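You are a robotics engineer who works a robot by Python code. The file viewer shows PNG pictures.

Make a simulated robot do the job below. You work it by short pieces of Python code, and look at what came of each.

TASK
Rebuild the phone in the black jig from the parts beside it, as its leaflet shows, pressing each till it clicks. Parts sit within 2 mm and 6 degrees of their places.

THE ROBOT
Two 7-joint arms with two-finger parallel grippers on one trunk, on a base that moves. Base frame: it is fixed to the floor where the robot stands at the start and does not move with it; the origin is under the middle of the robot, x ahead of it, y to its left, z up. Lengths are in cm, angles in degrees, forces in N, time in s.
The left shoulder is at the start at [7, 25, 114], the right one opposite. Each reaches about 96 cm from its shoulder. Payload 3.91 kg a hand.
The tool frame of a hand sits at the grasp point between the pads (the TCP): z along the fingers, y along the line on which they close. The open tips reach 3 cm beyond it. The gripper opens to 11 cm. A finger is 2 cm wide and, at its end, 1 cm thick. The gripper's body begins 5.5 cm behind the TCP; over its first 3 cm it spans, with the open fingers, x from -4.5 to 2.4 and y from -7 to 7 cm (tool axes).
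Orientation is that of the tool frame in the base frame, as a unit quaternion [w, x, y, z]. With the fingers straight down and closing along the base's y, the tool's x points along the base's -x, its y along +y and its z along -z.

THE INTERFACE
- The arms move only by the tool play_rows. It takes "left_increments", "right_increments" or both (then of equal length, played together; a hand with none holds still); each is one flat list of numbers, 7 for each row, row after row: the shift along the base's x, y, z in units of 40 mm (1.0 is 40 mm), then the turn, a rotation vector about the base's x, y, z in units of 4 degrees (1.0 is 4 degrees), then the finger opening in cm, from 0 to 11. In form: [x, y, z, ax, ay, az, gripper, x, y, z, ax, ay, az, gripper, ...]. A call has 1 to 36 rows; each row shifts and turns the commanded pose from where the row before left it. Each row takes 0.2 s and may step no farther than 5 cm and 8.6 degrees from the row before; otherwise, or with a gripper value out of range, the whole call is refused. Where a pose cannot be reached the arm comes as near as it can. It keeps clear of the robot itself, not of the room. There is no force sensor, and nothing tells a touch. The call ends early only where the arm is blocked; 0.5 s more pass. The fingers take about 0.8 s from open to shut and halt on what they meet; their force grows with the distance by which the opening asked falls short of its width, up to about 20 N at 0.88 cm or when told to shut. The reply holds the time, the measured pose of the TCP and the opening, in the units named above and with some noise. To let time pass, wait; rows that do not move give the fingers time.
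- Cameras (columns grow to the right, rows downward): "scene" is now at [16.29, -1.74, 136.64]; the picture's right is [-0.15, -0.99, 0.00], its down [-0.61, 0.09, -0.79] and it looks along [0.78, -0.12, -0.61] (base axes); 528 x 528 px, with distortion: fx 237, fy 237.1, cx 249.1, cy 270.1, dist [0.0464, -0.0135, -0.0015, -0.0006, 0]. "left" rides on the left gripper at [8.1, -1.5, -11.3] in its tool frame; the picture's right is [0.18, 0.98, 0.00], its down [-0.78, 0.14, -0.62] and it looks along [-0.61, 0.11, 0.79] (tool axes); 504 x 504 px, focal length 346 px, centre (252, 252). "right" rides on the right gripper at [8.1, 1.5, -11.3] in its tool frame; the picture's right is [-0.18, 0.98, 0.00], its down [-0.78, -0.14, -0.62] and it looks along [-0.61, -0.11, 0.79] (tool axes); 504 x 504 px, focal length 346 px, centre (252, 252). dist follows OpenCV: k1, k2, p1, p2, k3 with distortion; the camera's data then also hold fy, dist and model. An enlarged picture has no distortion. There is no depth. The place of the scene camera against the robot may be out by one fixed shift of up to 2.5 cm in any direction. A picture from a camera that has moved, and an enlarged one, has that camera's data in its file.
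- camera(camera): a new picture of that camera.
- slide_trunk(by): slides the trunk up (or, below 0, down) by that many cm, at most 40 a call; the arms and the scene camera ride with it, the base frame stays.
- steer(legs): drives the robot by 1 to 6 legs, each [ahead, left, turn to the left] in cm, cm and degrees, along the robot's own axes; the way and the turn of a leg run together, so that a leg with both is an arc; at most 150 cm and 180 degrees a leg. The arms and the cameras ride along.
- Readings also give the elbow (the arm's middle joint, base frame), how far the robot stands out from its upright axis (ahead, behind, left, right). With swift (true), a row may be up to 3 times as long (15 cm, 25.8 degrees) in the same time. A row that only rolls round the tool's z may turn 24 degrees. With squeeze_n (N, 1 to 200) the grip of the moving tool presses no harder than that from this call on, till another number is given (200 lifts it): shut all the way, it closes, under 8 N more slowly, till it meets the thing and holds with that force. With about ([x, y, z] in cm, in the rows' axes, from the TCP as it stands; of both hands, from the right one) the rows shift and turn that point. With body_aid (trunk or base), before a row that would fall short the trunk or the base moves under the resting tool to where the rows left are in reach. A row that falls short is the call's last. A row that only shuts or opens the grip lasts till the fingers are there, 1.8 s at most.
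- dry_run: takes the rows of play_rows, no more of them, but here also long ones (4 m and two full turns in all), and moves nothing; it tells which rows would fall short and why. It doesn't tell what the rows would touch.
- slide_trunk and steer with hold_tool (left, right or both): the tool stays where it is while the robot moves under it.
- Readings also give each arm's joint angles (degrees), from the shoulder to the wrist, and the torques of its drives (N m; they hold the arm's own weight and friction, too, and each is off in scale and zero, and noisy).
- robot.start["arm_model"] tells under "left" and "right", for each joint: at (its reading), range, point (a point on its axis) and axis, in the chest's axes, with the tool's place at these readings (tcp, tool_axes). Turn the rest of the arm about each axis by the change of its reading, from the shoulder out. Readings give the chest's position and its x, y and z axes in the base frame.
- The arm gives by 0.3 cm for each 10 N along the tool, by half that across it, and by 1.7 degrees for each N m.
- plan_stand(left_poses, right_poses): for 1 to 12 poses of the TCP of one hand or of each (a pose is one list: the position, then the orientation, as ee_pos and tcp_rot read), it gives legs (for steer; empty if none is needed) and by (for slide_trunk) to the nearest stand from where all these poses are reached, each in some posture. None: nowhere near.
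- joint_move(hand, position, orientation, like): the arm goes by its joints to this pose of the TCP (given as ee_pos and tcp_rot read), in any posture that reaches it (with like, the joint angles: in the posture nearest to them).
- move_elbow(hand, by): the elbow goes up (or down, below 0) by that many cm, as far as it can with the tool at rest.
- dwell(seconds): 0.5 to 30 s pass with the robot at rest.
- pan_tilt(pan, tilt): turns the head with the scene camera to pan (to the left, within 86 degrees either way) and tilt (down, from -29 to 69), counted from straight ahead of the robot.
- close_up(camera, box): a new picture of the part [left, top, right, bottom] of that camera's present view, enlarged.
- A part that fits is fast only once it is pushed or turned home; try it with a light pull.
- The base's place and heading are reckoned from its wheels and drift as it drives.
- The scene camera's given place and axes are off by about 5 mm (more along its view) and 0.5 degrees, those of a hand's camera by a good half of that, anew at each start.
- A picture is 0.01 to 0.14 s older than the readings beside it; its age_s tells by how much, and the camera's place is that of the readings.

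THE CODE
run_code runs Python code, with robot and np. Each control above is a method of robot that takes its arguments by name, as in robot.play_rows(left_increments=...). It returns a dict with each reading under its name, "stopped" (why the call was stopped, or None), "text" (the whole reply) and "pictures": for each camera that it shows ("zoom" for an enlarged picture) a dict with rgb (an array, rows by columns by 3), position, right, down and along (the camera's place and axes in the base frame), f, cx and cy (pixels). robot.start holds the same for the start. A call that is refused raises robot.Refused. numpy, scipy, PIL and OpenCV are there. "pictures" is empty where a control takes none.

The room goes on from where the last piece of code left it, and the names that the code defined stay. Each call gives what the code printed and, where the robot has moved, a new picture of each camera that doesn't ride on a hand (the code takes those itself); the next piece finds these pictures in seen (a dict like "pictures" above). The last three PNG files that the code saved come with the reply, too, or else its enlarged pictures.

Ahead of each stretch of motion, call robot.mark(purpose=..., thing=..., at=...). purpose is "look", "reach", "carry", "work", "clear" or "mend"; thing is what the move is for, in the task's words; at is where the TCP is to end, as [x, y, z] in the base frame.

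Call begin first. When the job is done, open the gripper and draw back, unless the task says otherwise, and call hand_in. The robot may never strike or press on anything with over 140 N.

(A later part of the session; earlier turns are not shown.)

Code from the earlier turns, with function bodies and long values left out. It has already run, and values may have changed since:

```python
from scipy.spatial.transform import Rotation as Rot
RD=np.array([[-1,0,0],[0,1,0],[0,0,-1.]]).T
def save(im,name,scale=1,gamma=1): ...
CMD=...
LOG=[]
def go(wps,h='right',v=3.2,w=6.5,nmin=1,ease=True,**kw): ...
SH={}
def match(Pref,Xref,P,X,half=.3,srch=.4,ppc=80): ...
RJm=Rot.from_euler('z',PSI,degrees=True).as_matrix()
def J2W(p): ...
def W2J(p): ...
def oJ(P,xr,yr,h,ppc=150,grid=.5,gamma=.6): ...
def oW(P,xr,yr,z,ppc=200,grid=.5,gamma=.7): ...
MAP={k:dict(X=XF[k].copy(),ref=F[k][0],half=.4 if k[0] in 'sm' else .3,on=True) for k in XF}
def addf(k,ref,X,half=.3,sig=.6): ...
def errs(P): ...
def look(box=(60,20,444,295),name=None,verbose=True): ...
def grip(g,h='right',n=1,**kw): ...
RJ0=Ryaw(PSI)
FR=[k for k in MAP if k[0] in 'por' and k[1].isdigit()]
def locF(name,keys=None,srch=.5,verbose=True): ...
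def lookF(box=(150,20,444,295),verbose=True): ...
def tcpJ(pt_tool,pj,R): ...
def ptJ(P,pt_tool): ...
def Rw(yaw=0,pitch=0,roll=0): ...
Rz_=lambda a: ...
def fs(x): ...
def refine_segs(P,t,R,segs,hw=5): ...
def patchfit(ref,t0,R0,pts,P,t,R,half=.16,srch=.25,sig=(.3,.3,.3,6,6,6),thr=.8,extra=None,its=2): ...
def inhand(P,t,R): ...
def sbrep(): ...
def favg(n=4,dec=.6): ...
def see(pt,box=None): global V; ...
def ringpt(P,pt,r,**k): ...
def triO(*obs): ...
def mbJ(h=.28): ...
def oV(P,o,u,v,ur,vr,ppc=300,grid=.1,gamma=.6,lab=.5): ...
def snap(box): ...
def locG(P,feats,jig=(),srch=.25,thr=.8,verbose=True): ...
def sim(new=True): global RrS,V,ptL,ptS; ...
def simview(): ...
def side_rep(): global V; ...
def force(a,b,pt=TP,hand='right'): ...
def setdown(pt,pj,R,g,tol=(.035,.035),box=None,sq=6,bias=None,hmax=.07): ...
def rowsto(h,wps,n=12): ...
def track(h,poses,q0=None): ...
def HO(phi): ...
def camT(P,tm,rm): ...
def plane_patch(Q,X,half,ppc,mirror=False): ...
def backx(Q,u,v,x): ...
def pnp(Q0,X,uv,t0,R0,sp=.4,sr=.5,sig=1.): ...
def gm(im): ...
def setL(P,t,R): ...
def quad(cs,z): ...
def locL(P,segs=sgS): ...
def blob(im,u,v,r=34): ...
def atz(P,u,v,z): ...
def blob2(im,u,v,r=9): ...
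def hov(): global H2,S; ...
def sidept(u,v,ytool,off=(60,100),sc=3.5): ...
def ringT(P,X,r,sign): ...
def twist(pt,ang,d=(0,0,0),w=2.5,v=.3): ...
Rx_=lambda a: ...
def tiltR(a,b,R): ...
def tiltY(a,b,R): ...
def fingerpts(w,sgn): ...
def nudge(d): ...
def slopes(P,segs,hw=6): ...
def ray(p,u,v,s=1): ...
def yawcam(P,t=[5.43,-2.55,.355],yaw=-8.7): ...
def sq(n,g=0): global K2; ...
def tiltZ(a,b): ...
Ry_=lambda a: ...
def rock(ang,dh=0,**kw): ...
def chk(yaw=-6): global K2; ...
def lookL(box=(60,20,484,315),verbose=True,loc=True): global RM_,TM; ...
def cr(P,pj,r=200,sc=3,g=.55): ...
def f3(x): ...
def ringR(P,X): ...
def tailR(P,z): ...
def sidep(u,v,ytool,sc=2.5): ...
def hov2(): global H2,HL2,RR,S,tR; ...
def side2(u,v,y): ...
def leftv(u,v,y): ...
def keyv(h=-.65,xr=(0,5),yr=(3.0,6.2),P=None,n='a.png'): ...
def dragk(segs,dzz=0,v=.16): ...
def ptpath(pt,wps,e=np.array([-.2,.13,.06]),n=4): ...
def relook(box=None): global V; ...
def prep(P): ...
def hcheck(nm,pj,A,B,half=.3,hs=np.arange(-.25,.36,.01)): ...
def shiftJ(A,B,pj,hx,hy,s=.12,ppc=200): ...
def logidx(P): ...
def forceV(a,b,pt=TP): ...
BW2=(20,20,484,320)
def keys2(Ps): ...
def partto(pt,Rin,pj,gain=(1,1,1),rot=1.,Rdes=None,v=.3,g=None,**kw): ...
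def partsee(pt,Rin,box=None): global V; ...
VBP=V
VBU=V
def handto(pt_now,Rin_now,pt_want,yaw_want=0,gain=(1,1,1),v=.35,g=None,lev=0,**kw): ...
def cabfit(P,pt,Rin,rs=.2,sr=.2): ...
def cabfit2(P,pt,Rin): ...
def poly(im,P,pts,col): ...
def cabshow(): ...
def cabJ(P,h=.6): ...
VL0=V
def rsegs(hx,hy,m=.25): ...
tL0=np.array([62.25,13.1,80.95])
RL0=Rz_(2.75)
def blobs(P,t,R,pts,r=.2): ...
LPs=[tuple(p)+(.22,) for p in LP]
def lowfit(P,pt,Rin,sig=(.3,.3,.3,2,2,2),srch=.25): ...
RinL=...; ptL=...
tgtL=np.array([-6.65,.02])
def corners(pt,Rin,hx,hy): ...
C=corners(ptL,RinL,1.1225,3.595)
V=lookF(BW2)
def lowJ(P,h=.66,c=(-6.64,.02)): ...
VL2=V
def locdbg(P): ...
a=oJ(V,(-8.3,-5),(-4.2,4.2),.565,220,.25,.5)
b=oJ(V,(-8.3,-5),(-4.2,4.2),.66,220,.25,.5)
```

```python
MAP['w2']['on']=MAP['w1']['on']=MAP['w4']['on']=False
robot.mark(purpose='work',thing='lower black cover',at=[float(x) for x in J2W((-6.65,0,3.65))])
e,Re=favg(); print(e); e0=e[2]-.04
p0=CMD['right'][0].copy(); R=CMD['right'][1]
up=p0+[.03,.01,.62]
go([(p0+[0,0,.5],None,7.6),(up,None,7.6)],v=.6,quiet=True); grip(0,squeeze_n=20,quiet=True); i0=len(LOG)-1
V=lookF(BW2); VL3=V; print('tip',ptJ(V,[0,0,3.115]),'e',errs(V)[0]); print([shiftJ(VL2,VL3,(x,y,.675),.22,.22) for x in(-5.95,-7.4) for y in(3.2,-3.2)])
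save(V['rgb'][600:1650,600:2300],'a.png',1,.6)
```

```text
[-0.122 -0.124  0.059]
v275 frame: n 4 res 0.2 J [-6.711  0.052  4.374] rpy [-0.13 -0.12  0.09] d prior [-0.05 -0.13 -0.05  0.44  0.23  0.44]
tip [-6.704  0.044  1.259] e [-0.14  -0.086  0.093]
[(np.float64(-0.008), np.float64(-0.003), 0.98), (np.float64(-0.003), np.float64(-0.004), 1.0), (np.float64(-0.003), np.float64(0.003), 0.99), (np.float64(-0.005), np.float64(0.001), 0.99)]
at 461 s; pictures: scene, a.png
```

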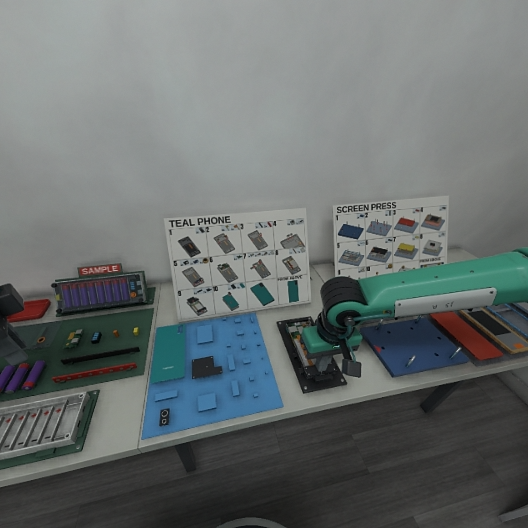

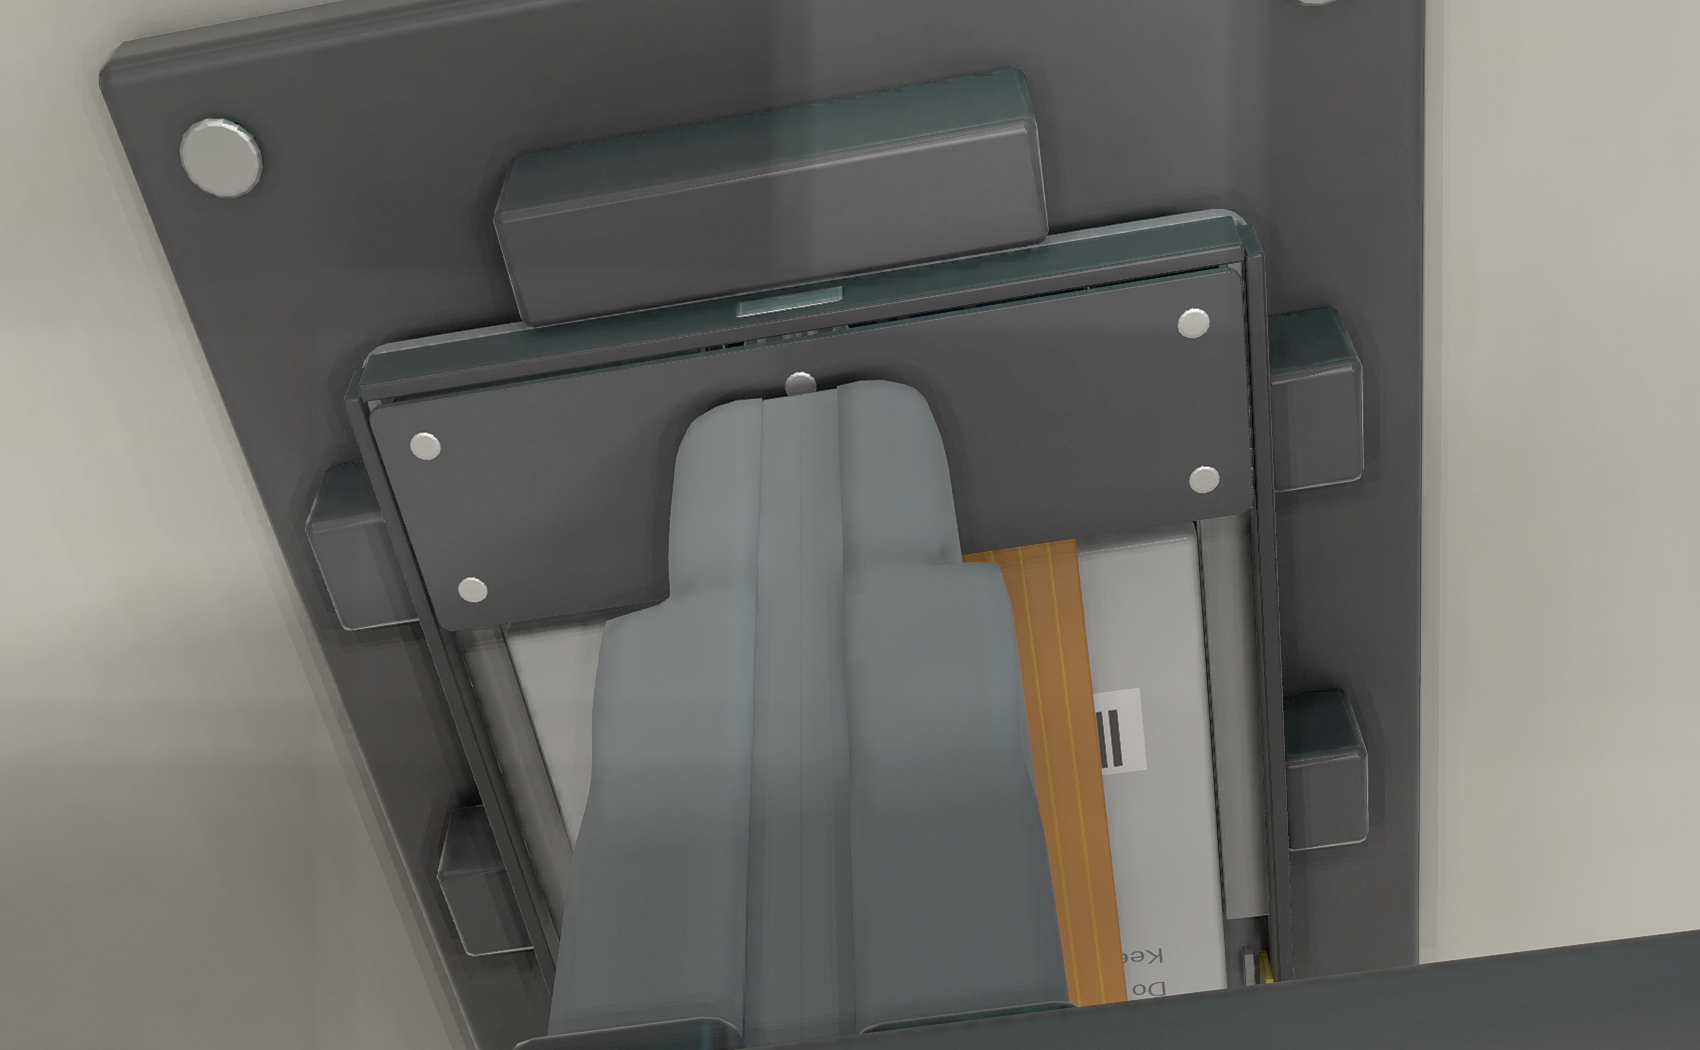

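```python
addf('x5',VL3['name'],J2W((-.62,3.45,.3)),.2); FR.append('x5')
go([(CMD['right'][0]+[.04,-.03,-1.4],None,None)],v=.3,quiet=True)
V=lookF(BW2); VL4=V; print('tip',ptJ(V,[0,0,3.115]),'e',errs(V)[0]); force(i0,len(LOG)-1)
print([shiftJ(VL3,VL4,(x,y,.675),.22,.22,s=.15) for x in(-5.95,-7.4) for y in(3.2,-3.2)])
save(V['rgb'][600:1650,600:2300],'a.png',1,.6)
```

```text
v276 frame: n 4 res 0.1 J [-6.636 -0.012  3.655] rpy [-0.22 -0.24  0.11] d prior [ 0.15 -0.09  0.01  0.58  0.23  0.57]
tip [-6.624 -0.024  0.54 ] e [-0.103 -0.116  0.774]
462.2 [-7.13 -1.37 -4.47 -1.32 -0.27 -1.14 -0.04] F [-2.8 -4.5 21.4] res [-0.24  0.04  0.31 -0.04  0.01  0.01 -0.04]
[(np.float64(-0.048), np.float64(-0.014), 0.99), (np.float64(-0.043), np.float64(0.038), 0.99), (np.float64(-0.036), np.float64(-0.017), 0.99), (np.float64(-0.032), np.float64(0.039), 0.99)]
at 462 s; pictures: scene, a.png
```

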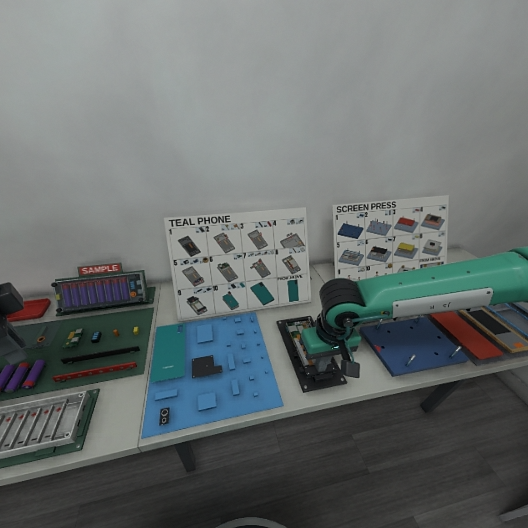

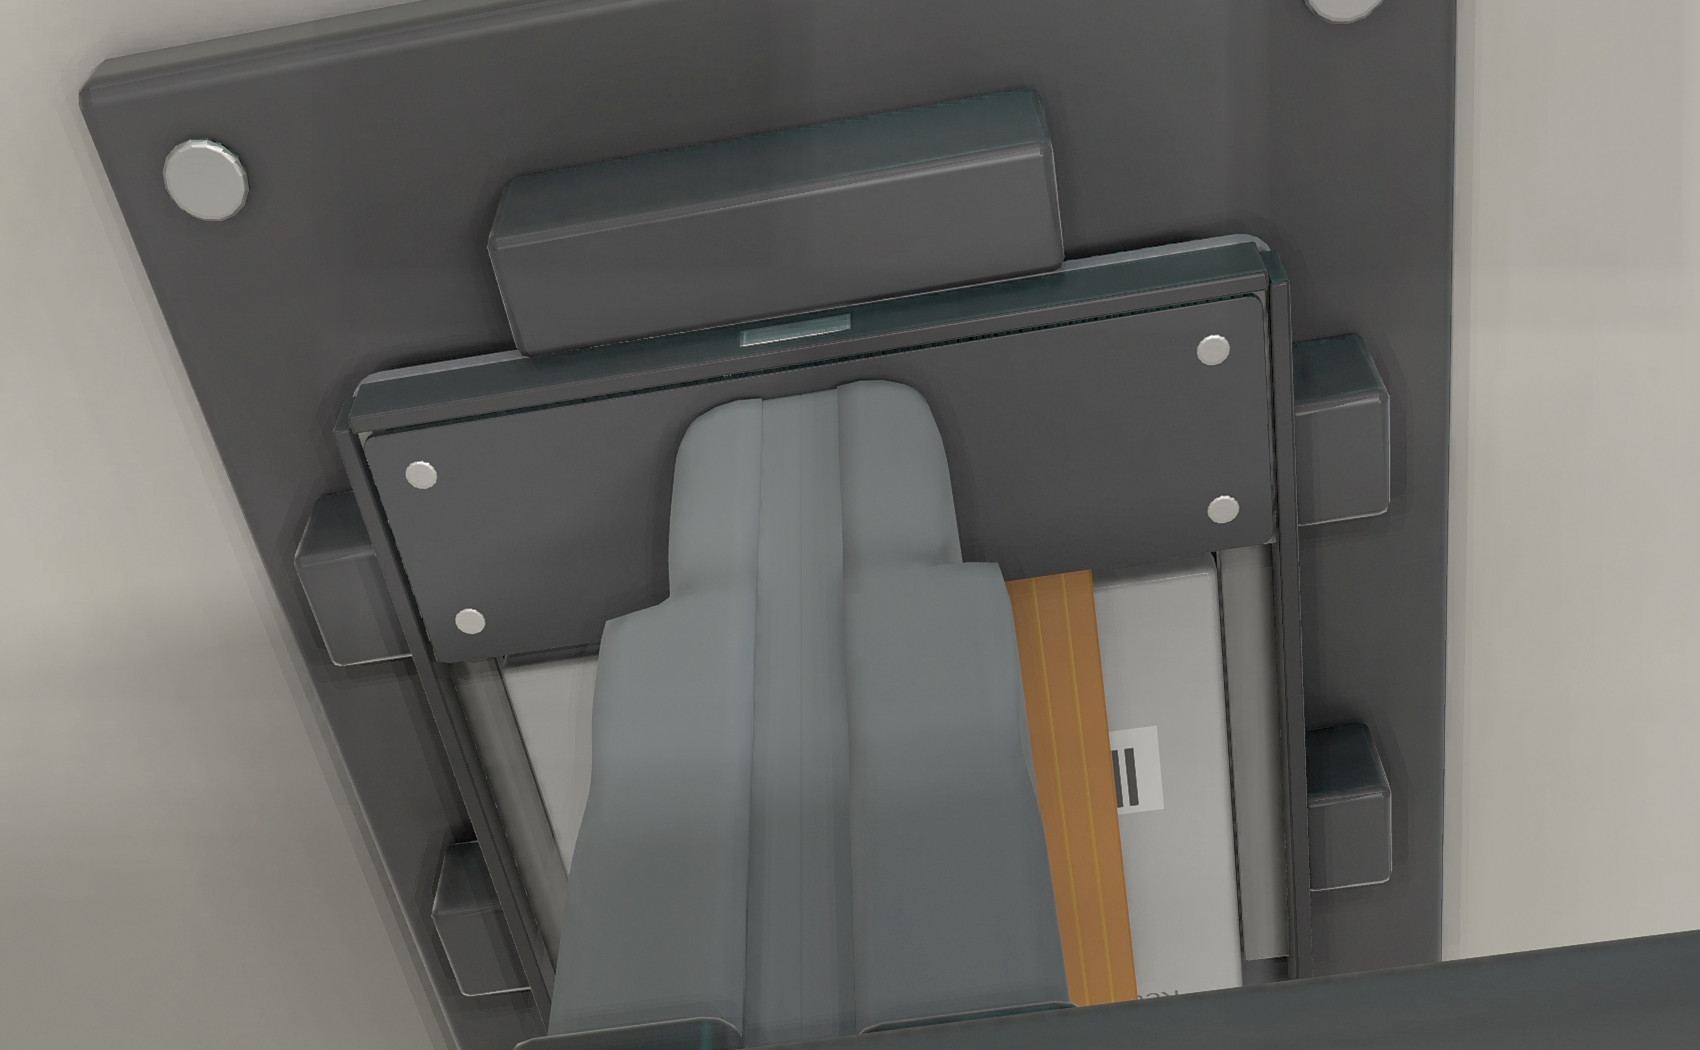

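```python
p0=CMD['right'][0].copy()
robot.mark(purpose='clear',thing='lower black cover',at=[float(x) for x in p0+[.3,.6,2.6]])
go([(p0+[0,0,1.3],None,0),(p0+[.3,.6,2.6],None,5)],v=1.2,squeeze_n=20)
V=lookF(BW2); VL5=V; locdbg(V)
print([shiftJ(VL4,VL5,(x,y,.555),.22,.22,s=.15) for x in(-5.95,-7.4) for y in(3.2,-3.2)]); lowJ(V,.55)
save(V['rgb'][400:1650,500:2300],'a.png',1,.6)
```

```text
right t 463.4 cmd [ 62.663 -21.974  87.261] err [-0.073 -0.006  0.059] rot [-0.12 -0.43 -0.11] w 5.07
v277 frame: n 15 res 0.4 J [-6.306  0.606  5.433] rpy [-0.62 -0.77 -0.25] d prior [-0.03 -0.08 -0.11  0.08  0.02  0.21]
n4 [-7.87 -3.6   0.55] 0.74 [-0.016  0.031  0.   ]
n5 [-0.5   3.3   0.22] 0.8 [0.006 0.078 0.   ]
y6 [-0.5  -3.3   0.22] 0.87 [ 0.025 -0.065  0.   ]
t1 [1.65 2.4  0.42] 0.94 [-0.005  0.002  0.   ]
t3 [-0.3  -0.2   0.42] 0.96 [-0.     0.004  0.   ]
t4 [ 0.2  -0.8   0.42] 0.97 [-0.     0.003  0.   ]
t5 [-2.9   2.4   0.42] 0.97 [ 0.003 -0.003  0.   ]
t6 [-2.9  -0.3   0.42] 0.87 [-0.005 -0.001  0.   ]
t7 [-3.6   0.75  0.42] 0.95 [-0.004 -0.003  0.   ]
t8 [ 0.6  -1.5   0.42] 0.97 [-0.001  0.004  0.   ]
u4 [-2.9   0.6   0.42] 0.96 [-0.003 -0.006  0.   ]
t9 [-0.3   2.4   0.42] 0.98 [ 0.003 -0.001  0.   ]
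t10 [-3.55 -0.4   0.42] 0.98 [-0.004 -0.008  0.   ]
t11 [-0.3   0.6   0.42] 0.99 [ 0.    -0.002  0.   ]
t12 [1.6  0.5  0.42] 0.84 [-0.017  0.002  0.   ]
x1 [-7.95  3.68  0.55] 0.86 [0.001 0.004 0.   ]
x2 [-7.95 -3.64  0.55] 0.85 [0.007 0.028 0.   ]
x5 [-0.62  3.45  0.3 ] 0.99 [0.005 0.005 0.   ]
[(np.float64(-0.001), np.float64(-0.005), 0.79), None, (np.float64(0.004), np.float64(0.006), 0.99), (np.float64(0.004), np.float64(0.022), 0.99)]
patches 5 [0.74, 0.99, 0.08, 0.98, 0.99, 0.98] res [0.3, 0.1, 0.4, 0.3, 0.1] d [-0.001 -0.005 -0.021 -0.125 -0.13   0.214] sd [0.005 0.002 0.011 0.23  0.243 0.109]
cover [-6.642  0.015  0.529] [-0.13 -0.12  0.21]
[[-5.532  3.614  0.523]
 [-5.506 -3.576  0.54 ]
 [-7.751 -3.584  0.535]
 [-7.777  3.606  0.518]]
at 463 s; pictures: scene, a.png
```

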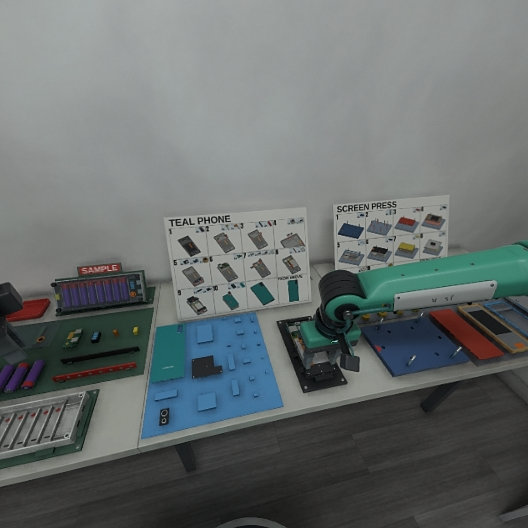

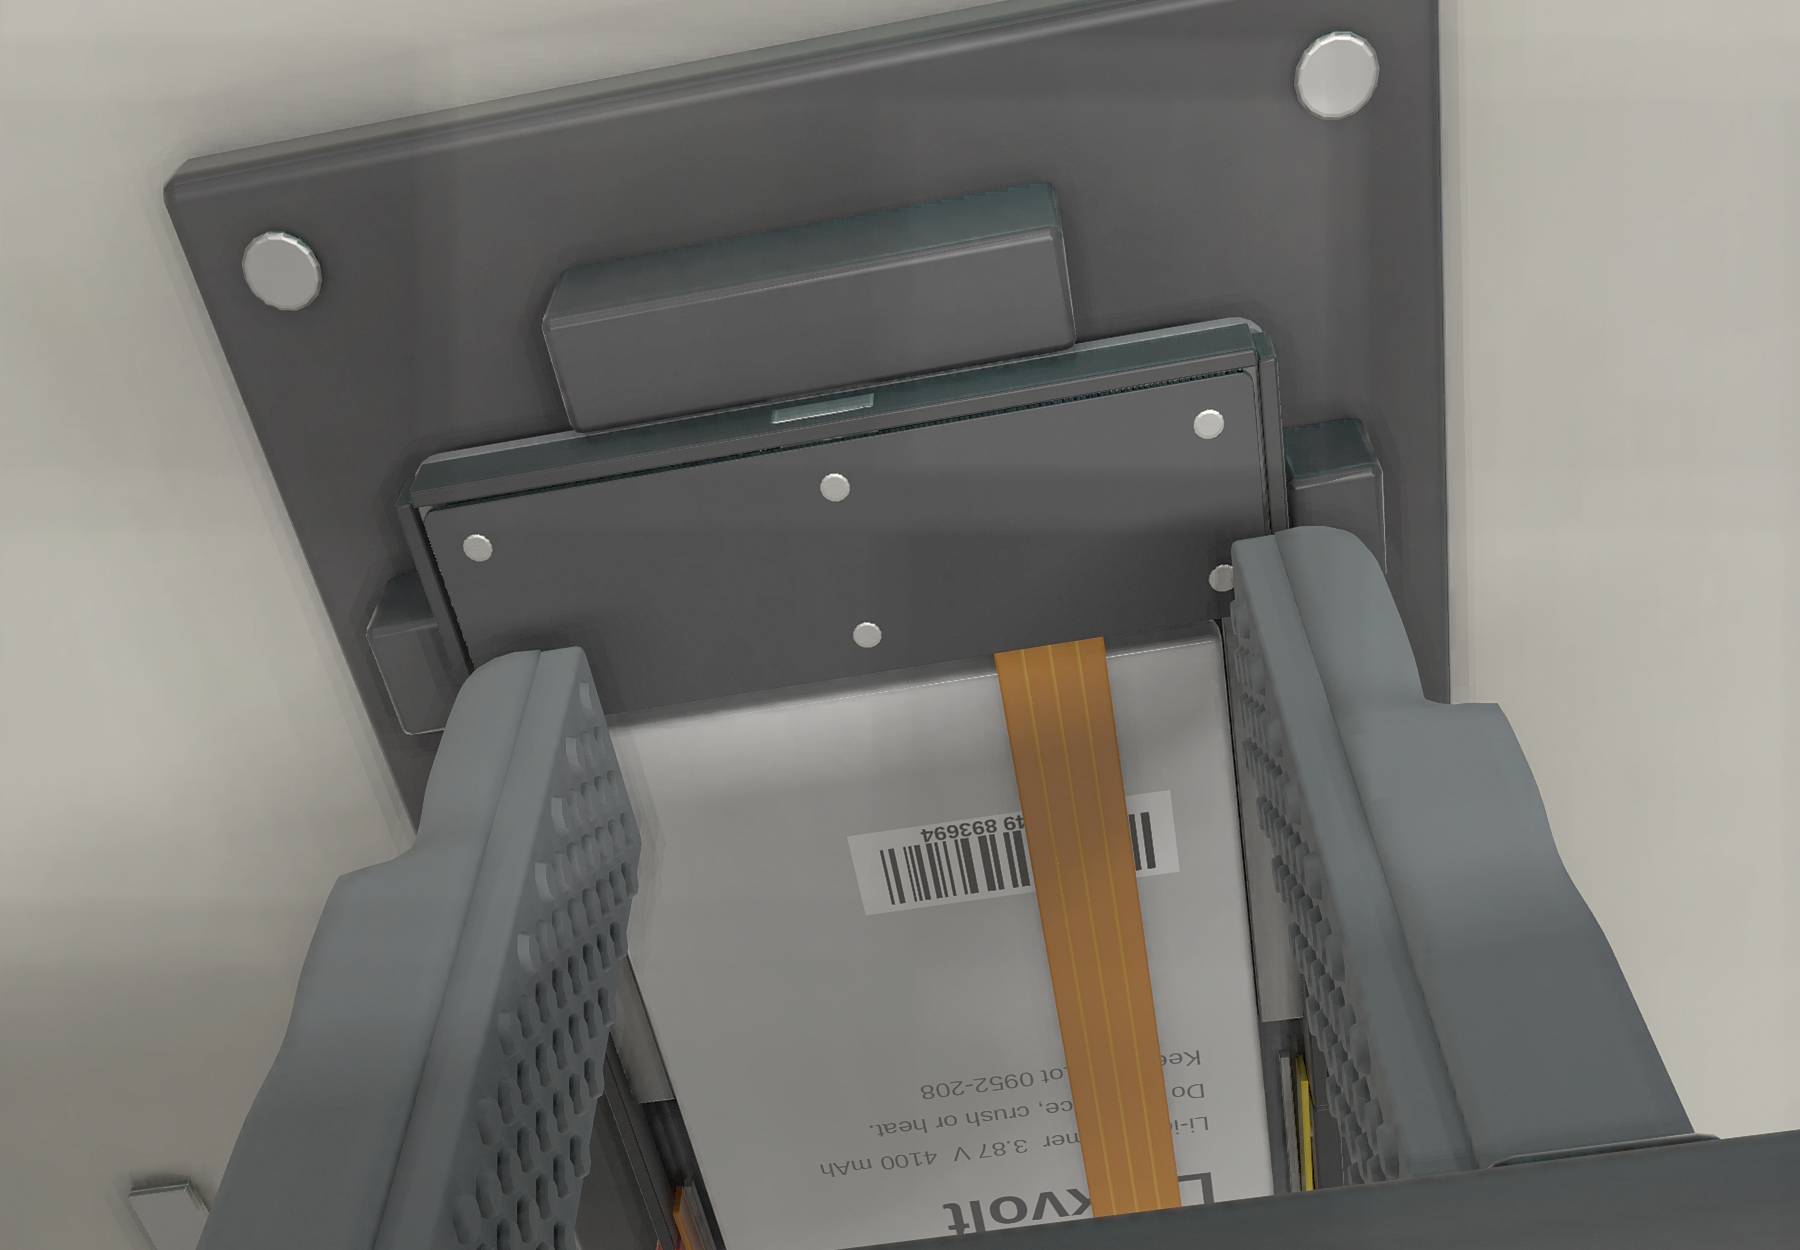

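```python
R=Rw(2.9); p=np.array([66.15+.06,4.09-.05,80.95+3.115+1.05]); p0=CMD['right'][0].copy()
wp=[(p0+(p-p0)*.2+[0,0,1.3],None,6),(p0+(p-p0)*.86+[0,0,1.5],R,7.8),(p,R,7.8)]
robot.mark(purpose='reach',thing='upper L-shaped black cover',at=[66.15,4.09,83.85])
go(wp)
V=look(BW2); VU0=V
save(V['rgb'],'a.png',.65,.7); save(oW(V,(64.5,71),(0,8.3),80.95,200,.5,.7),'b.png')
```

```text
right t 466.0 cmd [66.21   4.04  85.115] err [-0.07  -0.03   0.065] rot [-0.11 -0.23 -0.38] w 7.76
v278 n 5 res med 0.5 {} d prior [-0.04  0.03 -0.12 -0.05  0.21  0.24] 
  T [66.104  4.041 85.059] rpy [-0.16 -0.01  2.76] | T-cmd [-0.106  0.001 -0.056] [-0.16 -0.02 -0.14]
at 466 s; pictures: scene, a.png, b.png
```

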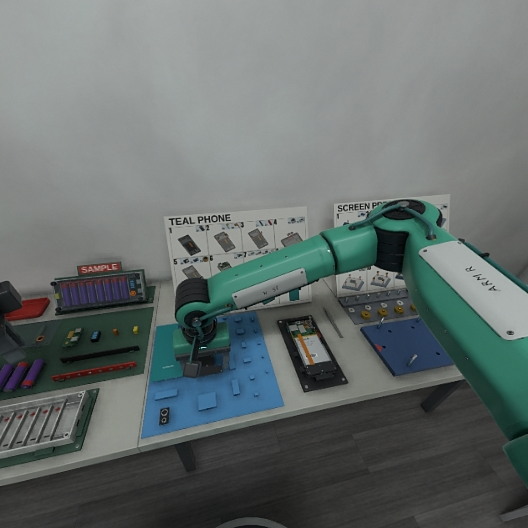

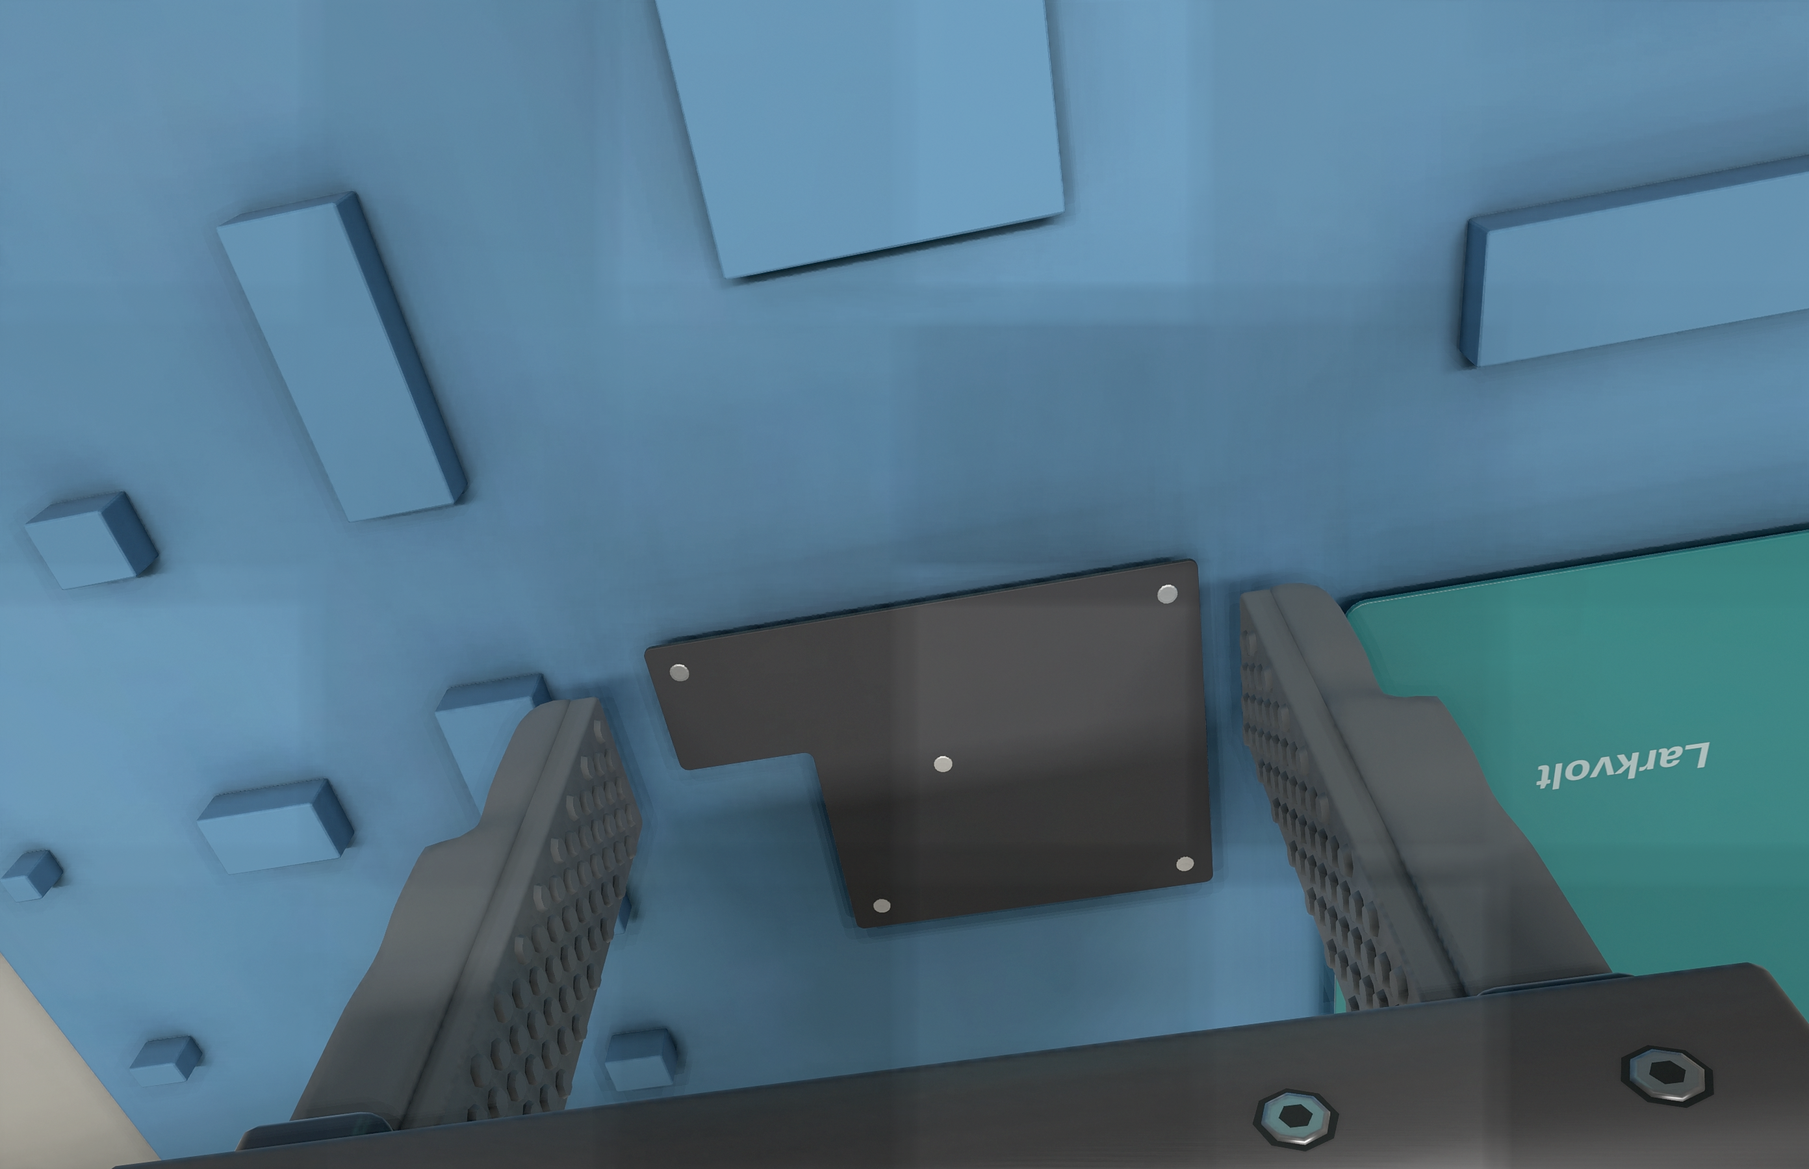

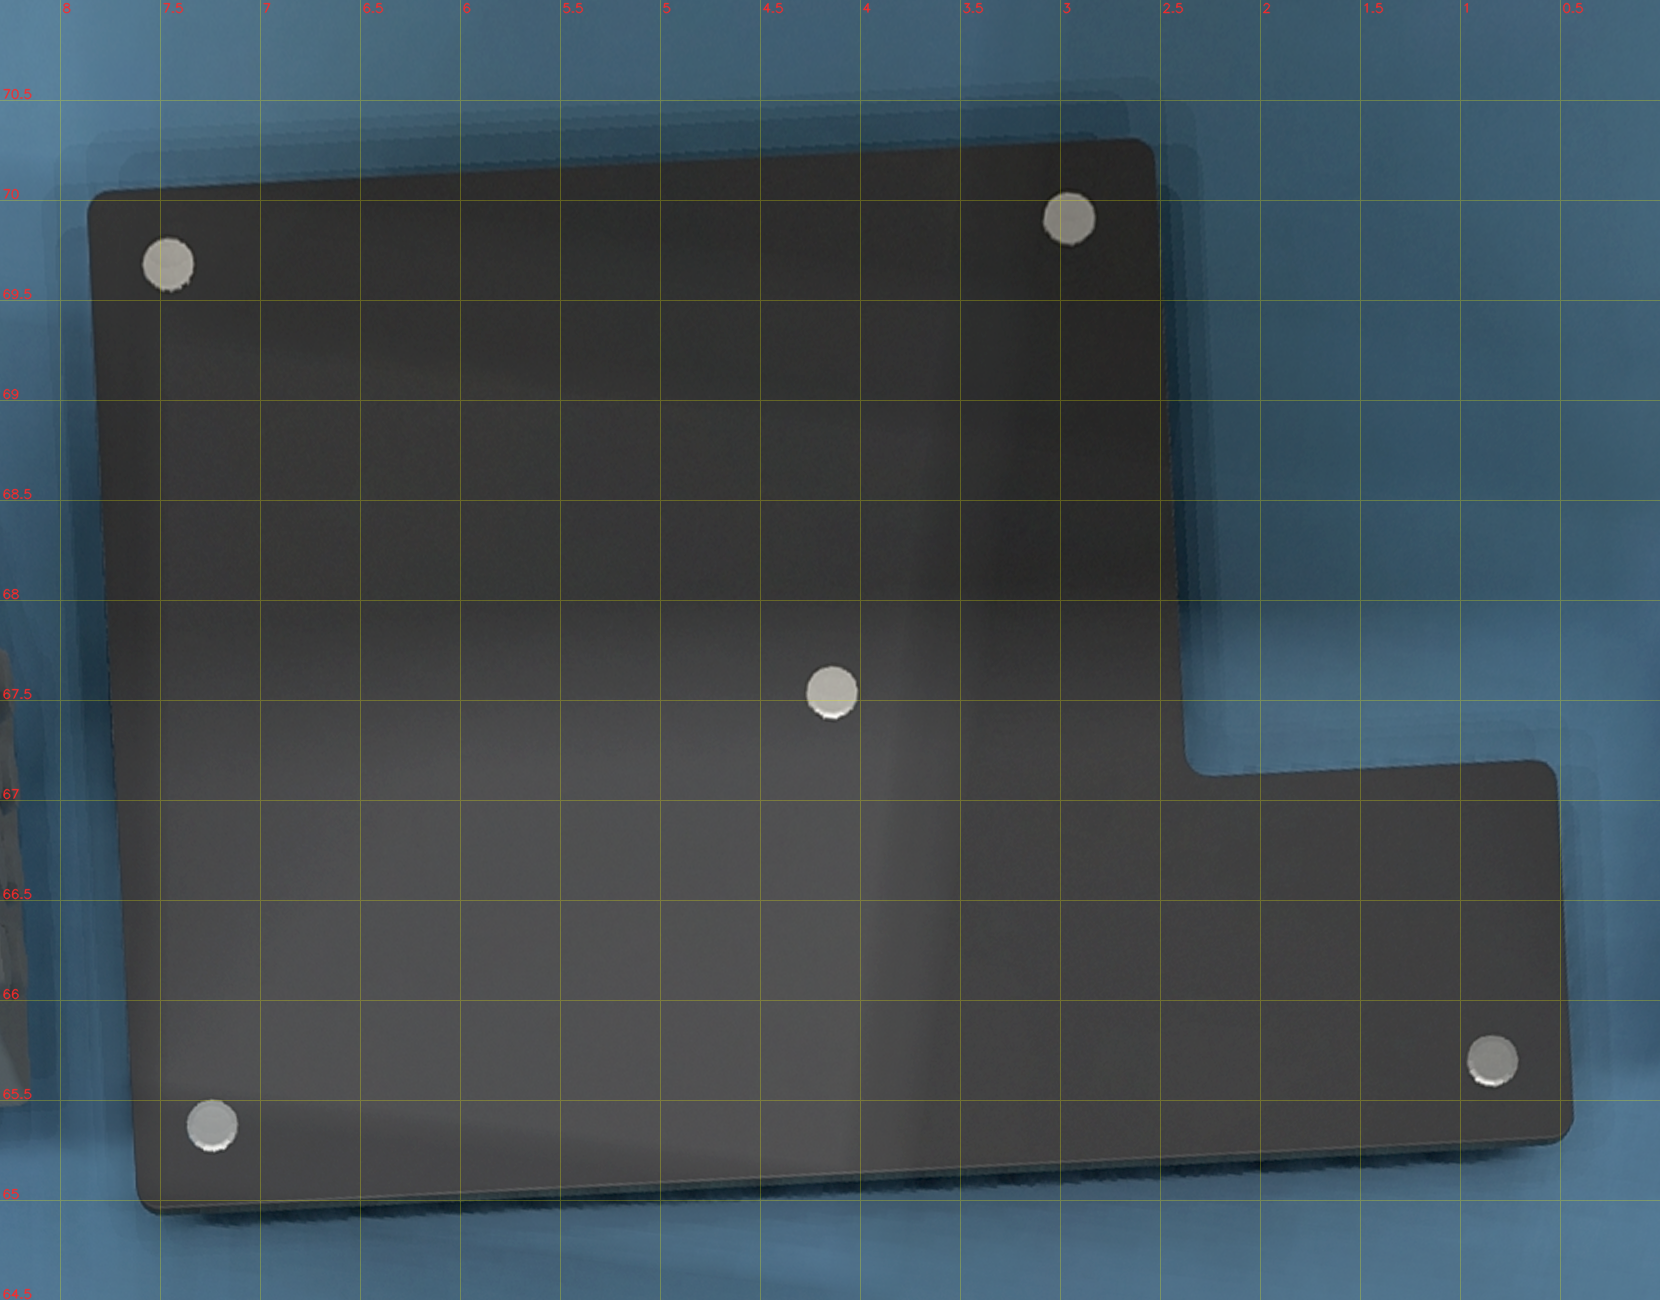

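```python
tU0=np.array([67.54,4.145,80.95]); RU0=Rz_(2.88)
US=[((2.55,-1.45,0),(2.55,3.35,0)),((-2.3,3.6,0),(2.3,3.6,0)),((-2.3,-3.6,0),(-.85,-3.6,0)),((-.62,-3.35,0),(-.62,-2,0)),((-.35,-1.72,0),(2.3,-1.72,0))]
for s in refine_segs(VU0,tU0,RU0,US,hw=7): print(np.round(s[0],3),np.round(s[1],3))
UP=blobs(VU0,tU0,RU0,[(2.15,3.2,.015),(2.15,-1.3,.015),(0,0,.015),(-2.15,3.2,.015),(-2.15,-3.2,.015)]); print(UP.round(3))
UPs=[tuple(p)+(.22,) for p in UP]
def upfit(P,pt,Rin,sig=(.3,.3,.3,2,2,2),srch=.25):
    tt,RT=P['T']; t1,R1=patchfit(VU0,tU0,RU0,UPs,P,tt+RT@pt,RT@Rin,srch=srch,sig=sig,thr=.7); return inhand(P,t1,R1)
for k in('cs1','cs2','cs3','cs4','cs5'): MAP[k]['on']=False
ptU,RinU=inhand(VU0,tU0,RU0)
handto(ptU,RinU,(-1.57,0,2.93),0,g=7.75,v=.45)
V=snap(BW2); ptU,RinU=upfit(V,np.array([-1.57,0,2.93]),RD.T@np.eye(3))
save(V['rgb'][600:1650,600:2300],'a.png',1,.7)
```

```text
[ 2.515 -1.45   0.   ] [2.591 3.35  0.   ]
[-2.3    3.599  0.   ] [2.3   3.598 0.   ]
[-2.3   -3.604  0.   ] [-0.85  -3.606  0.   ]
[-0.543 -3.35   0.   ] [-0.544 -2.     0.   ]
[-0.35  -1.757  0.   ] [ 2.3   -1.754  0.   ]
[[ 2.289  3.199  0.015]
 [ 2.292 -1.307  0.015]
 [-0.013 -0.004  0.015]
 [-2.018  3.197  0.015]
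 [-2.016 -3.206  0.015]]
in hand [-1.438  0.046  4.11 ] [0.16 0.01 0.12]
patches 5 [0.99, 0.99, 0.97, 0.98, 0.98] res [0.0, 0.1, 0.5, 0.1, 0.1] d [ 0.041 -0.001  0.051  0.109 -0.026  0.101] sd [0.004 0.001 0.006 0.081 0.07  0.04 ]
in hand [-1.611 -0.002  2.879] [ 0.11 -0.03  0.1 ]
at 467 s; pictures: scene, a.png
```

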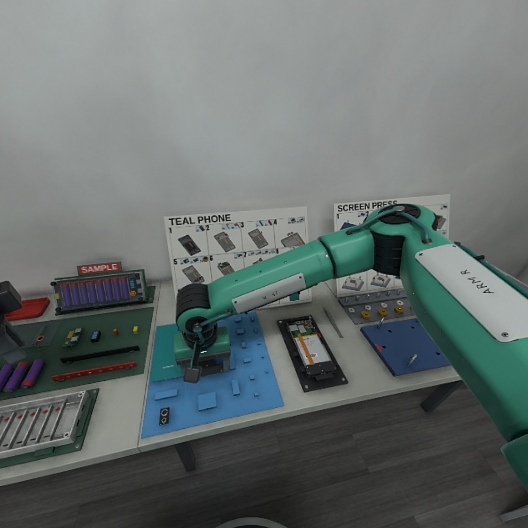

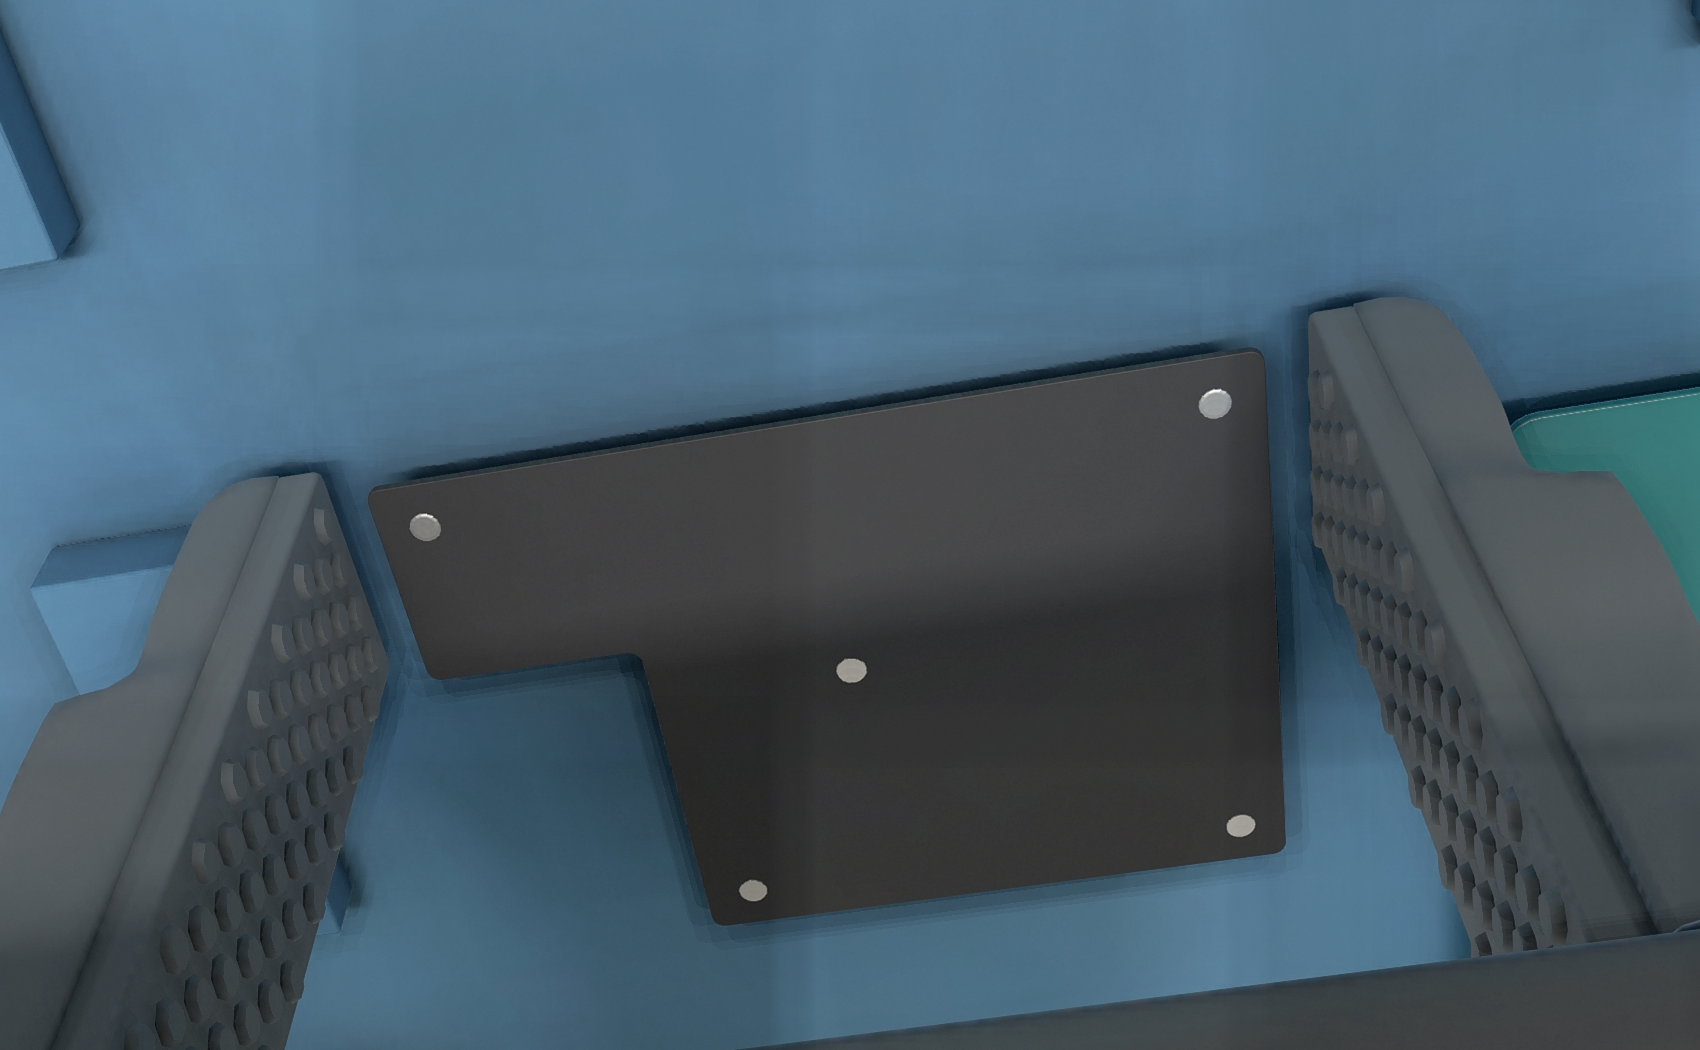

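```python
grip(0,squeeze_n=7); V=snap(BW2); ptU,RinU=upfit(V,ptU,RinU)
for s in refine_segs(VU0,tU0,RU0,[((2.69,-1.45,0),(2.69,3.35,0))],hw=5): print(np.round(s[0],3),np.round(s[1],3))
tgtU=np.array([8.0-2.69,0.01])
ok=2.78<ptU[2]<2.97 and abs(Rot.from_matrix(RD@RinU).as_euler('xyz',degrees=True)).max()<2.5
if ok:
    robot.mark(purpose='carry',thing='upper L-shaped black cover',at=[float(x) for x in J2W(tcpJ(ptU,[tgtU[0],tgtU[1],.84],RJ0))])
    go([(CMD['right'][0]+[0,0,1.0],None,None)],v=.5,quiet=True)
    V=snap(BW2); ptU,RinU=upfit(V,ptU,RinU)
save(V['rgb'][600:1650,600:2300],'a.png',1,.7)
save(np.vstack([oJ(VBP,(7.3,8.5),(-4.2,4.2),.565,220,.25,.5),oJ(VBU,(7.3,8.5),(-4.2,4.2),.565,220,.25,.5),oJ(SH['v209'],(7.3,8.5),(-4.2,4.2),.565,220,.25,.5),oJ(SH['v195'],(7.3,8.5),(-4.2,4.2),.565,220,.25,.5)]),'b.png')
```

```text
right t 468.5 cmd [66.076  4.076 83.935] err [-0.106  0.044 -0.025] rot [ 0.01 -0.46  0.08] w 7.13
patches 5 [0.99, 0.99, 0.98, 0.98, 0.99] res [0.1, 0.1, 0.5, 0.0, 0.2] d [ 0.031 -0.001 -0.015  0.056  0.415 -0.381] sd [0.004 0.001 0.006 0.081 0.068 0.04 ]
in hand [-1.642 -0.005  2.895] [ 0.18  0.38 -0.28]
[ 2.706 -1.45   0.   ] [2.692 3.35  0.   ]
patches 5 [0.99, 0.99, 0.98, 0.98, 0.99] res [0.1, 0.1, 0.5, 0.0, 0.2] d [ 0.     0.    -0.    -0.003  0.004 -0.001] sd [0.004 0.001 0.006 0.081 0.068 0.04 ]
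in hand [-1.642 -0.005  2.895] [ 0.18  0.39 -0.28]
at 470 s; pictures: scene, a.png, b.png
```

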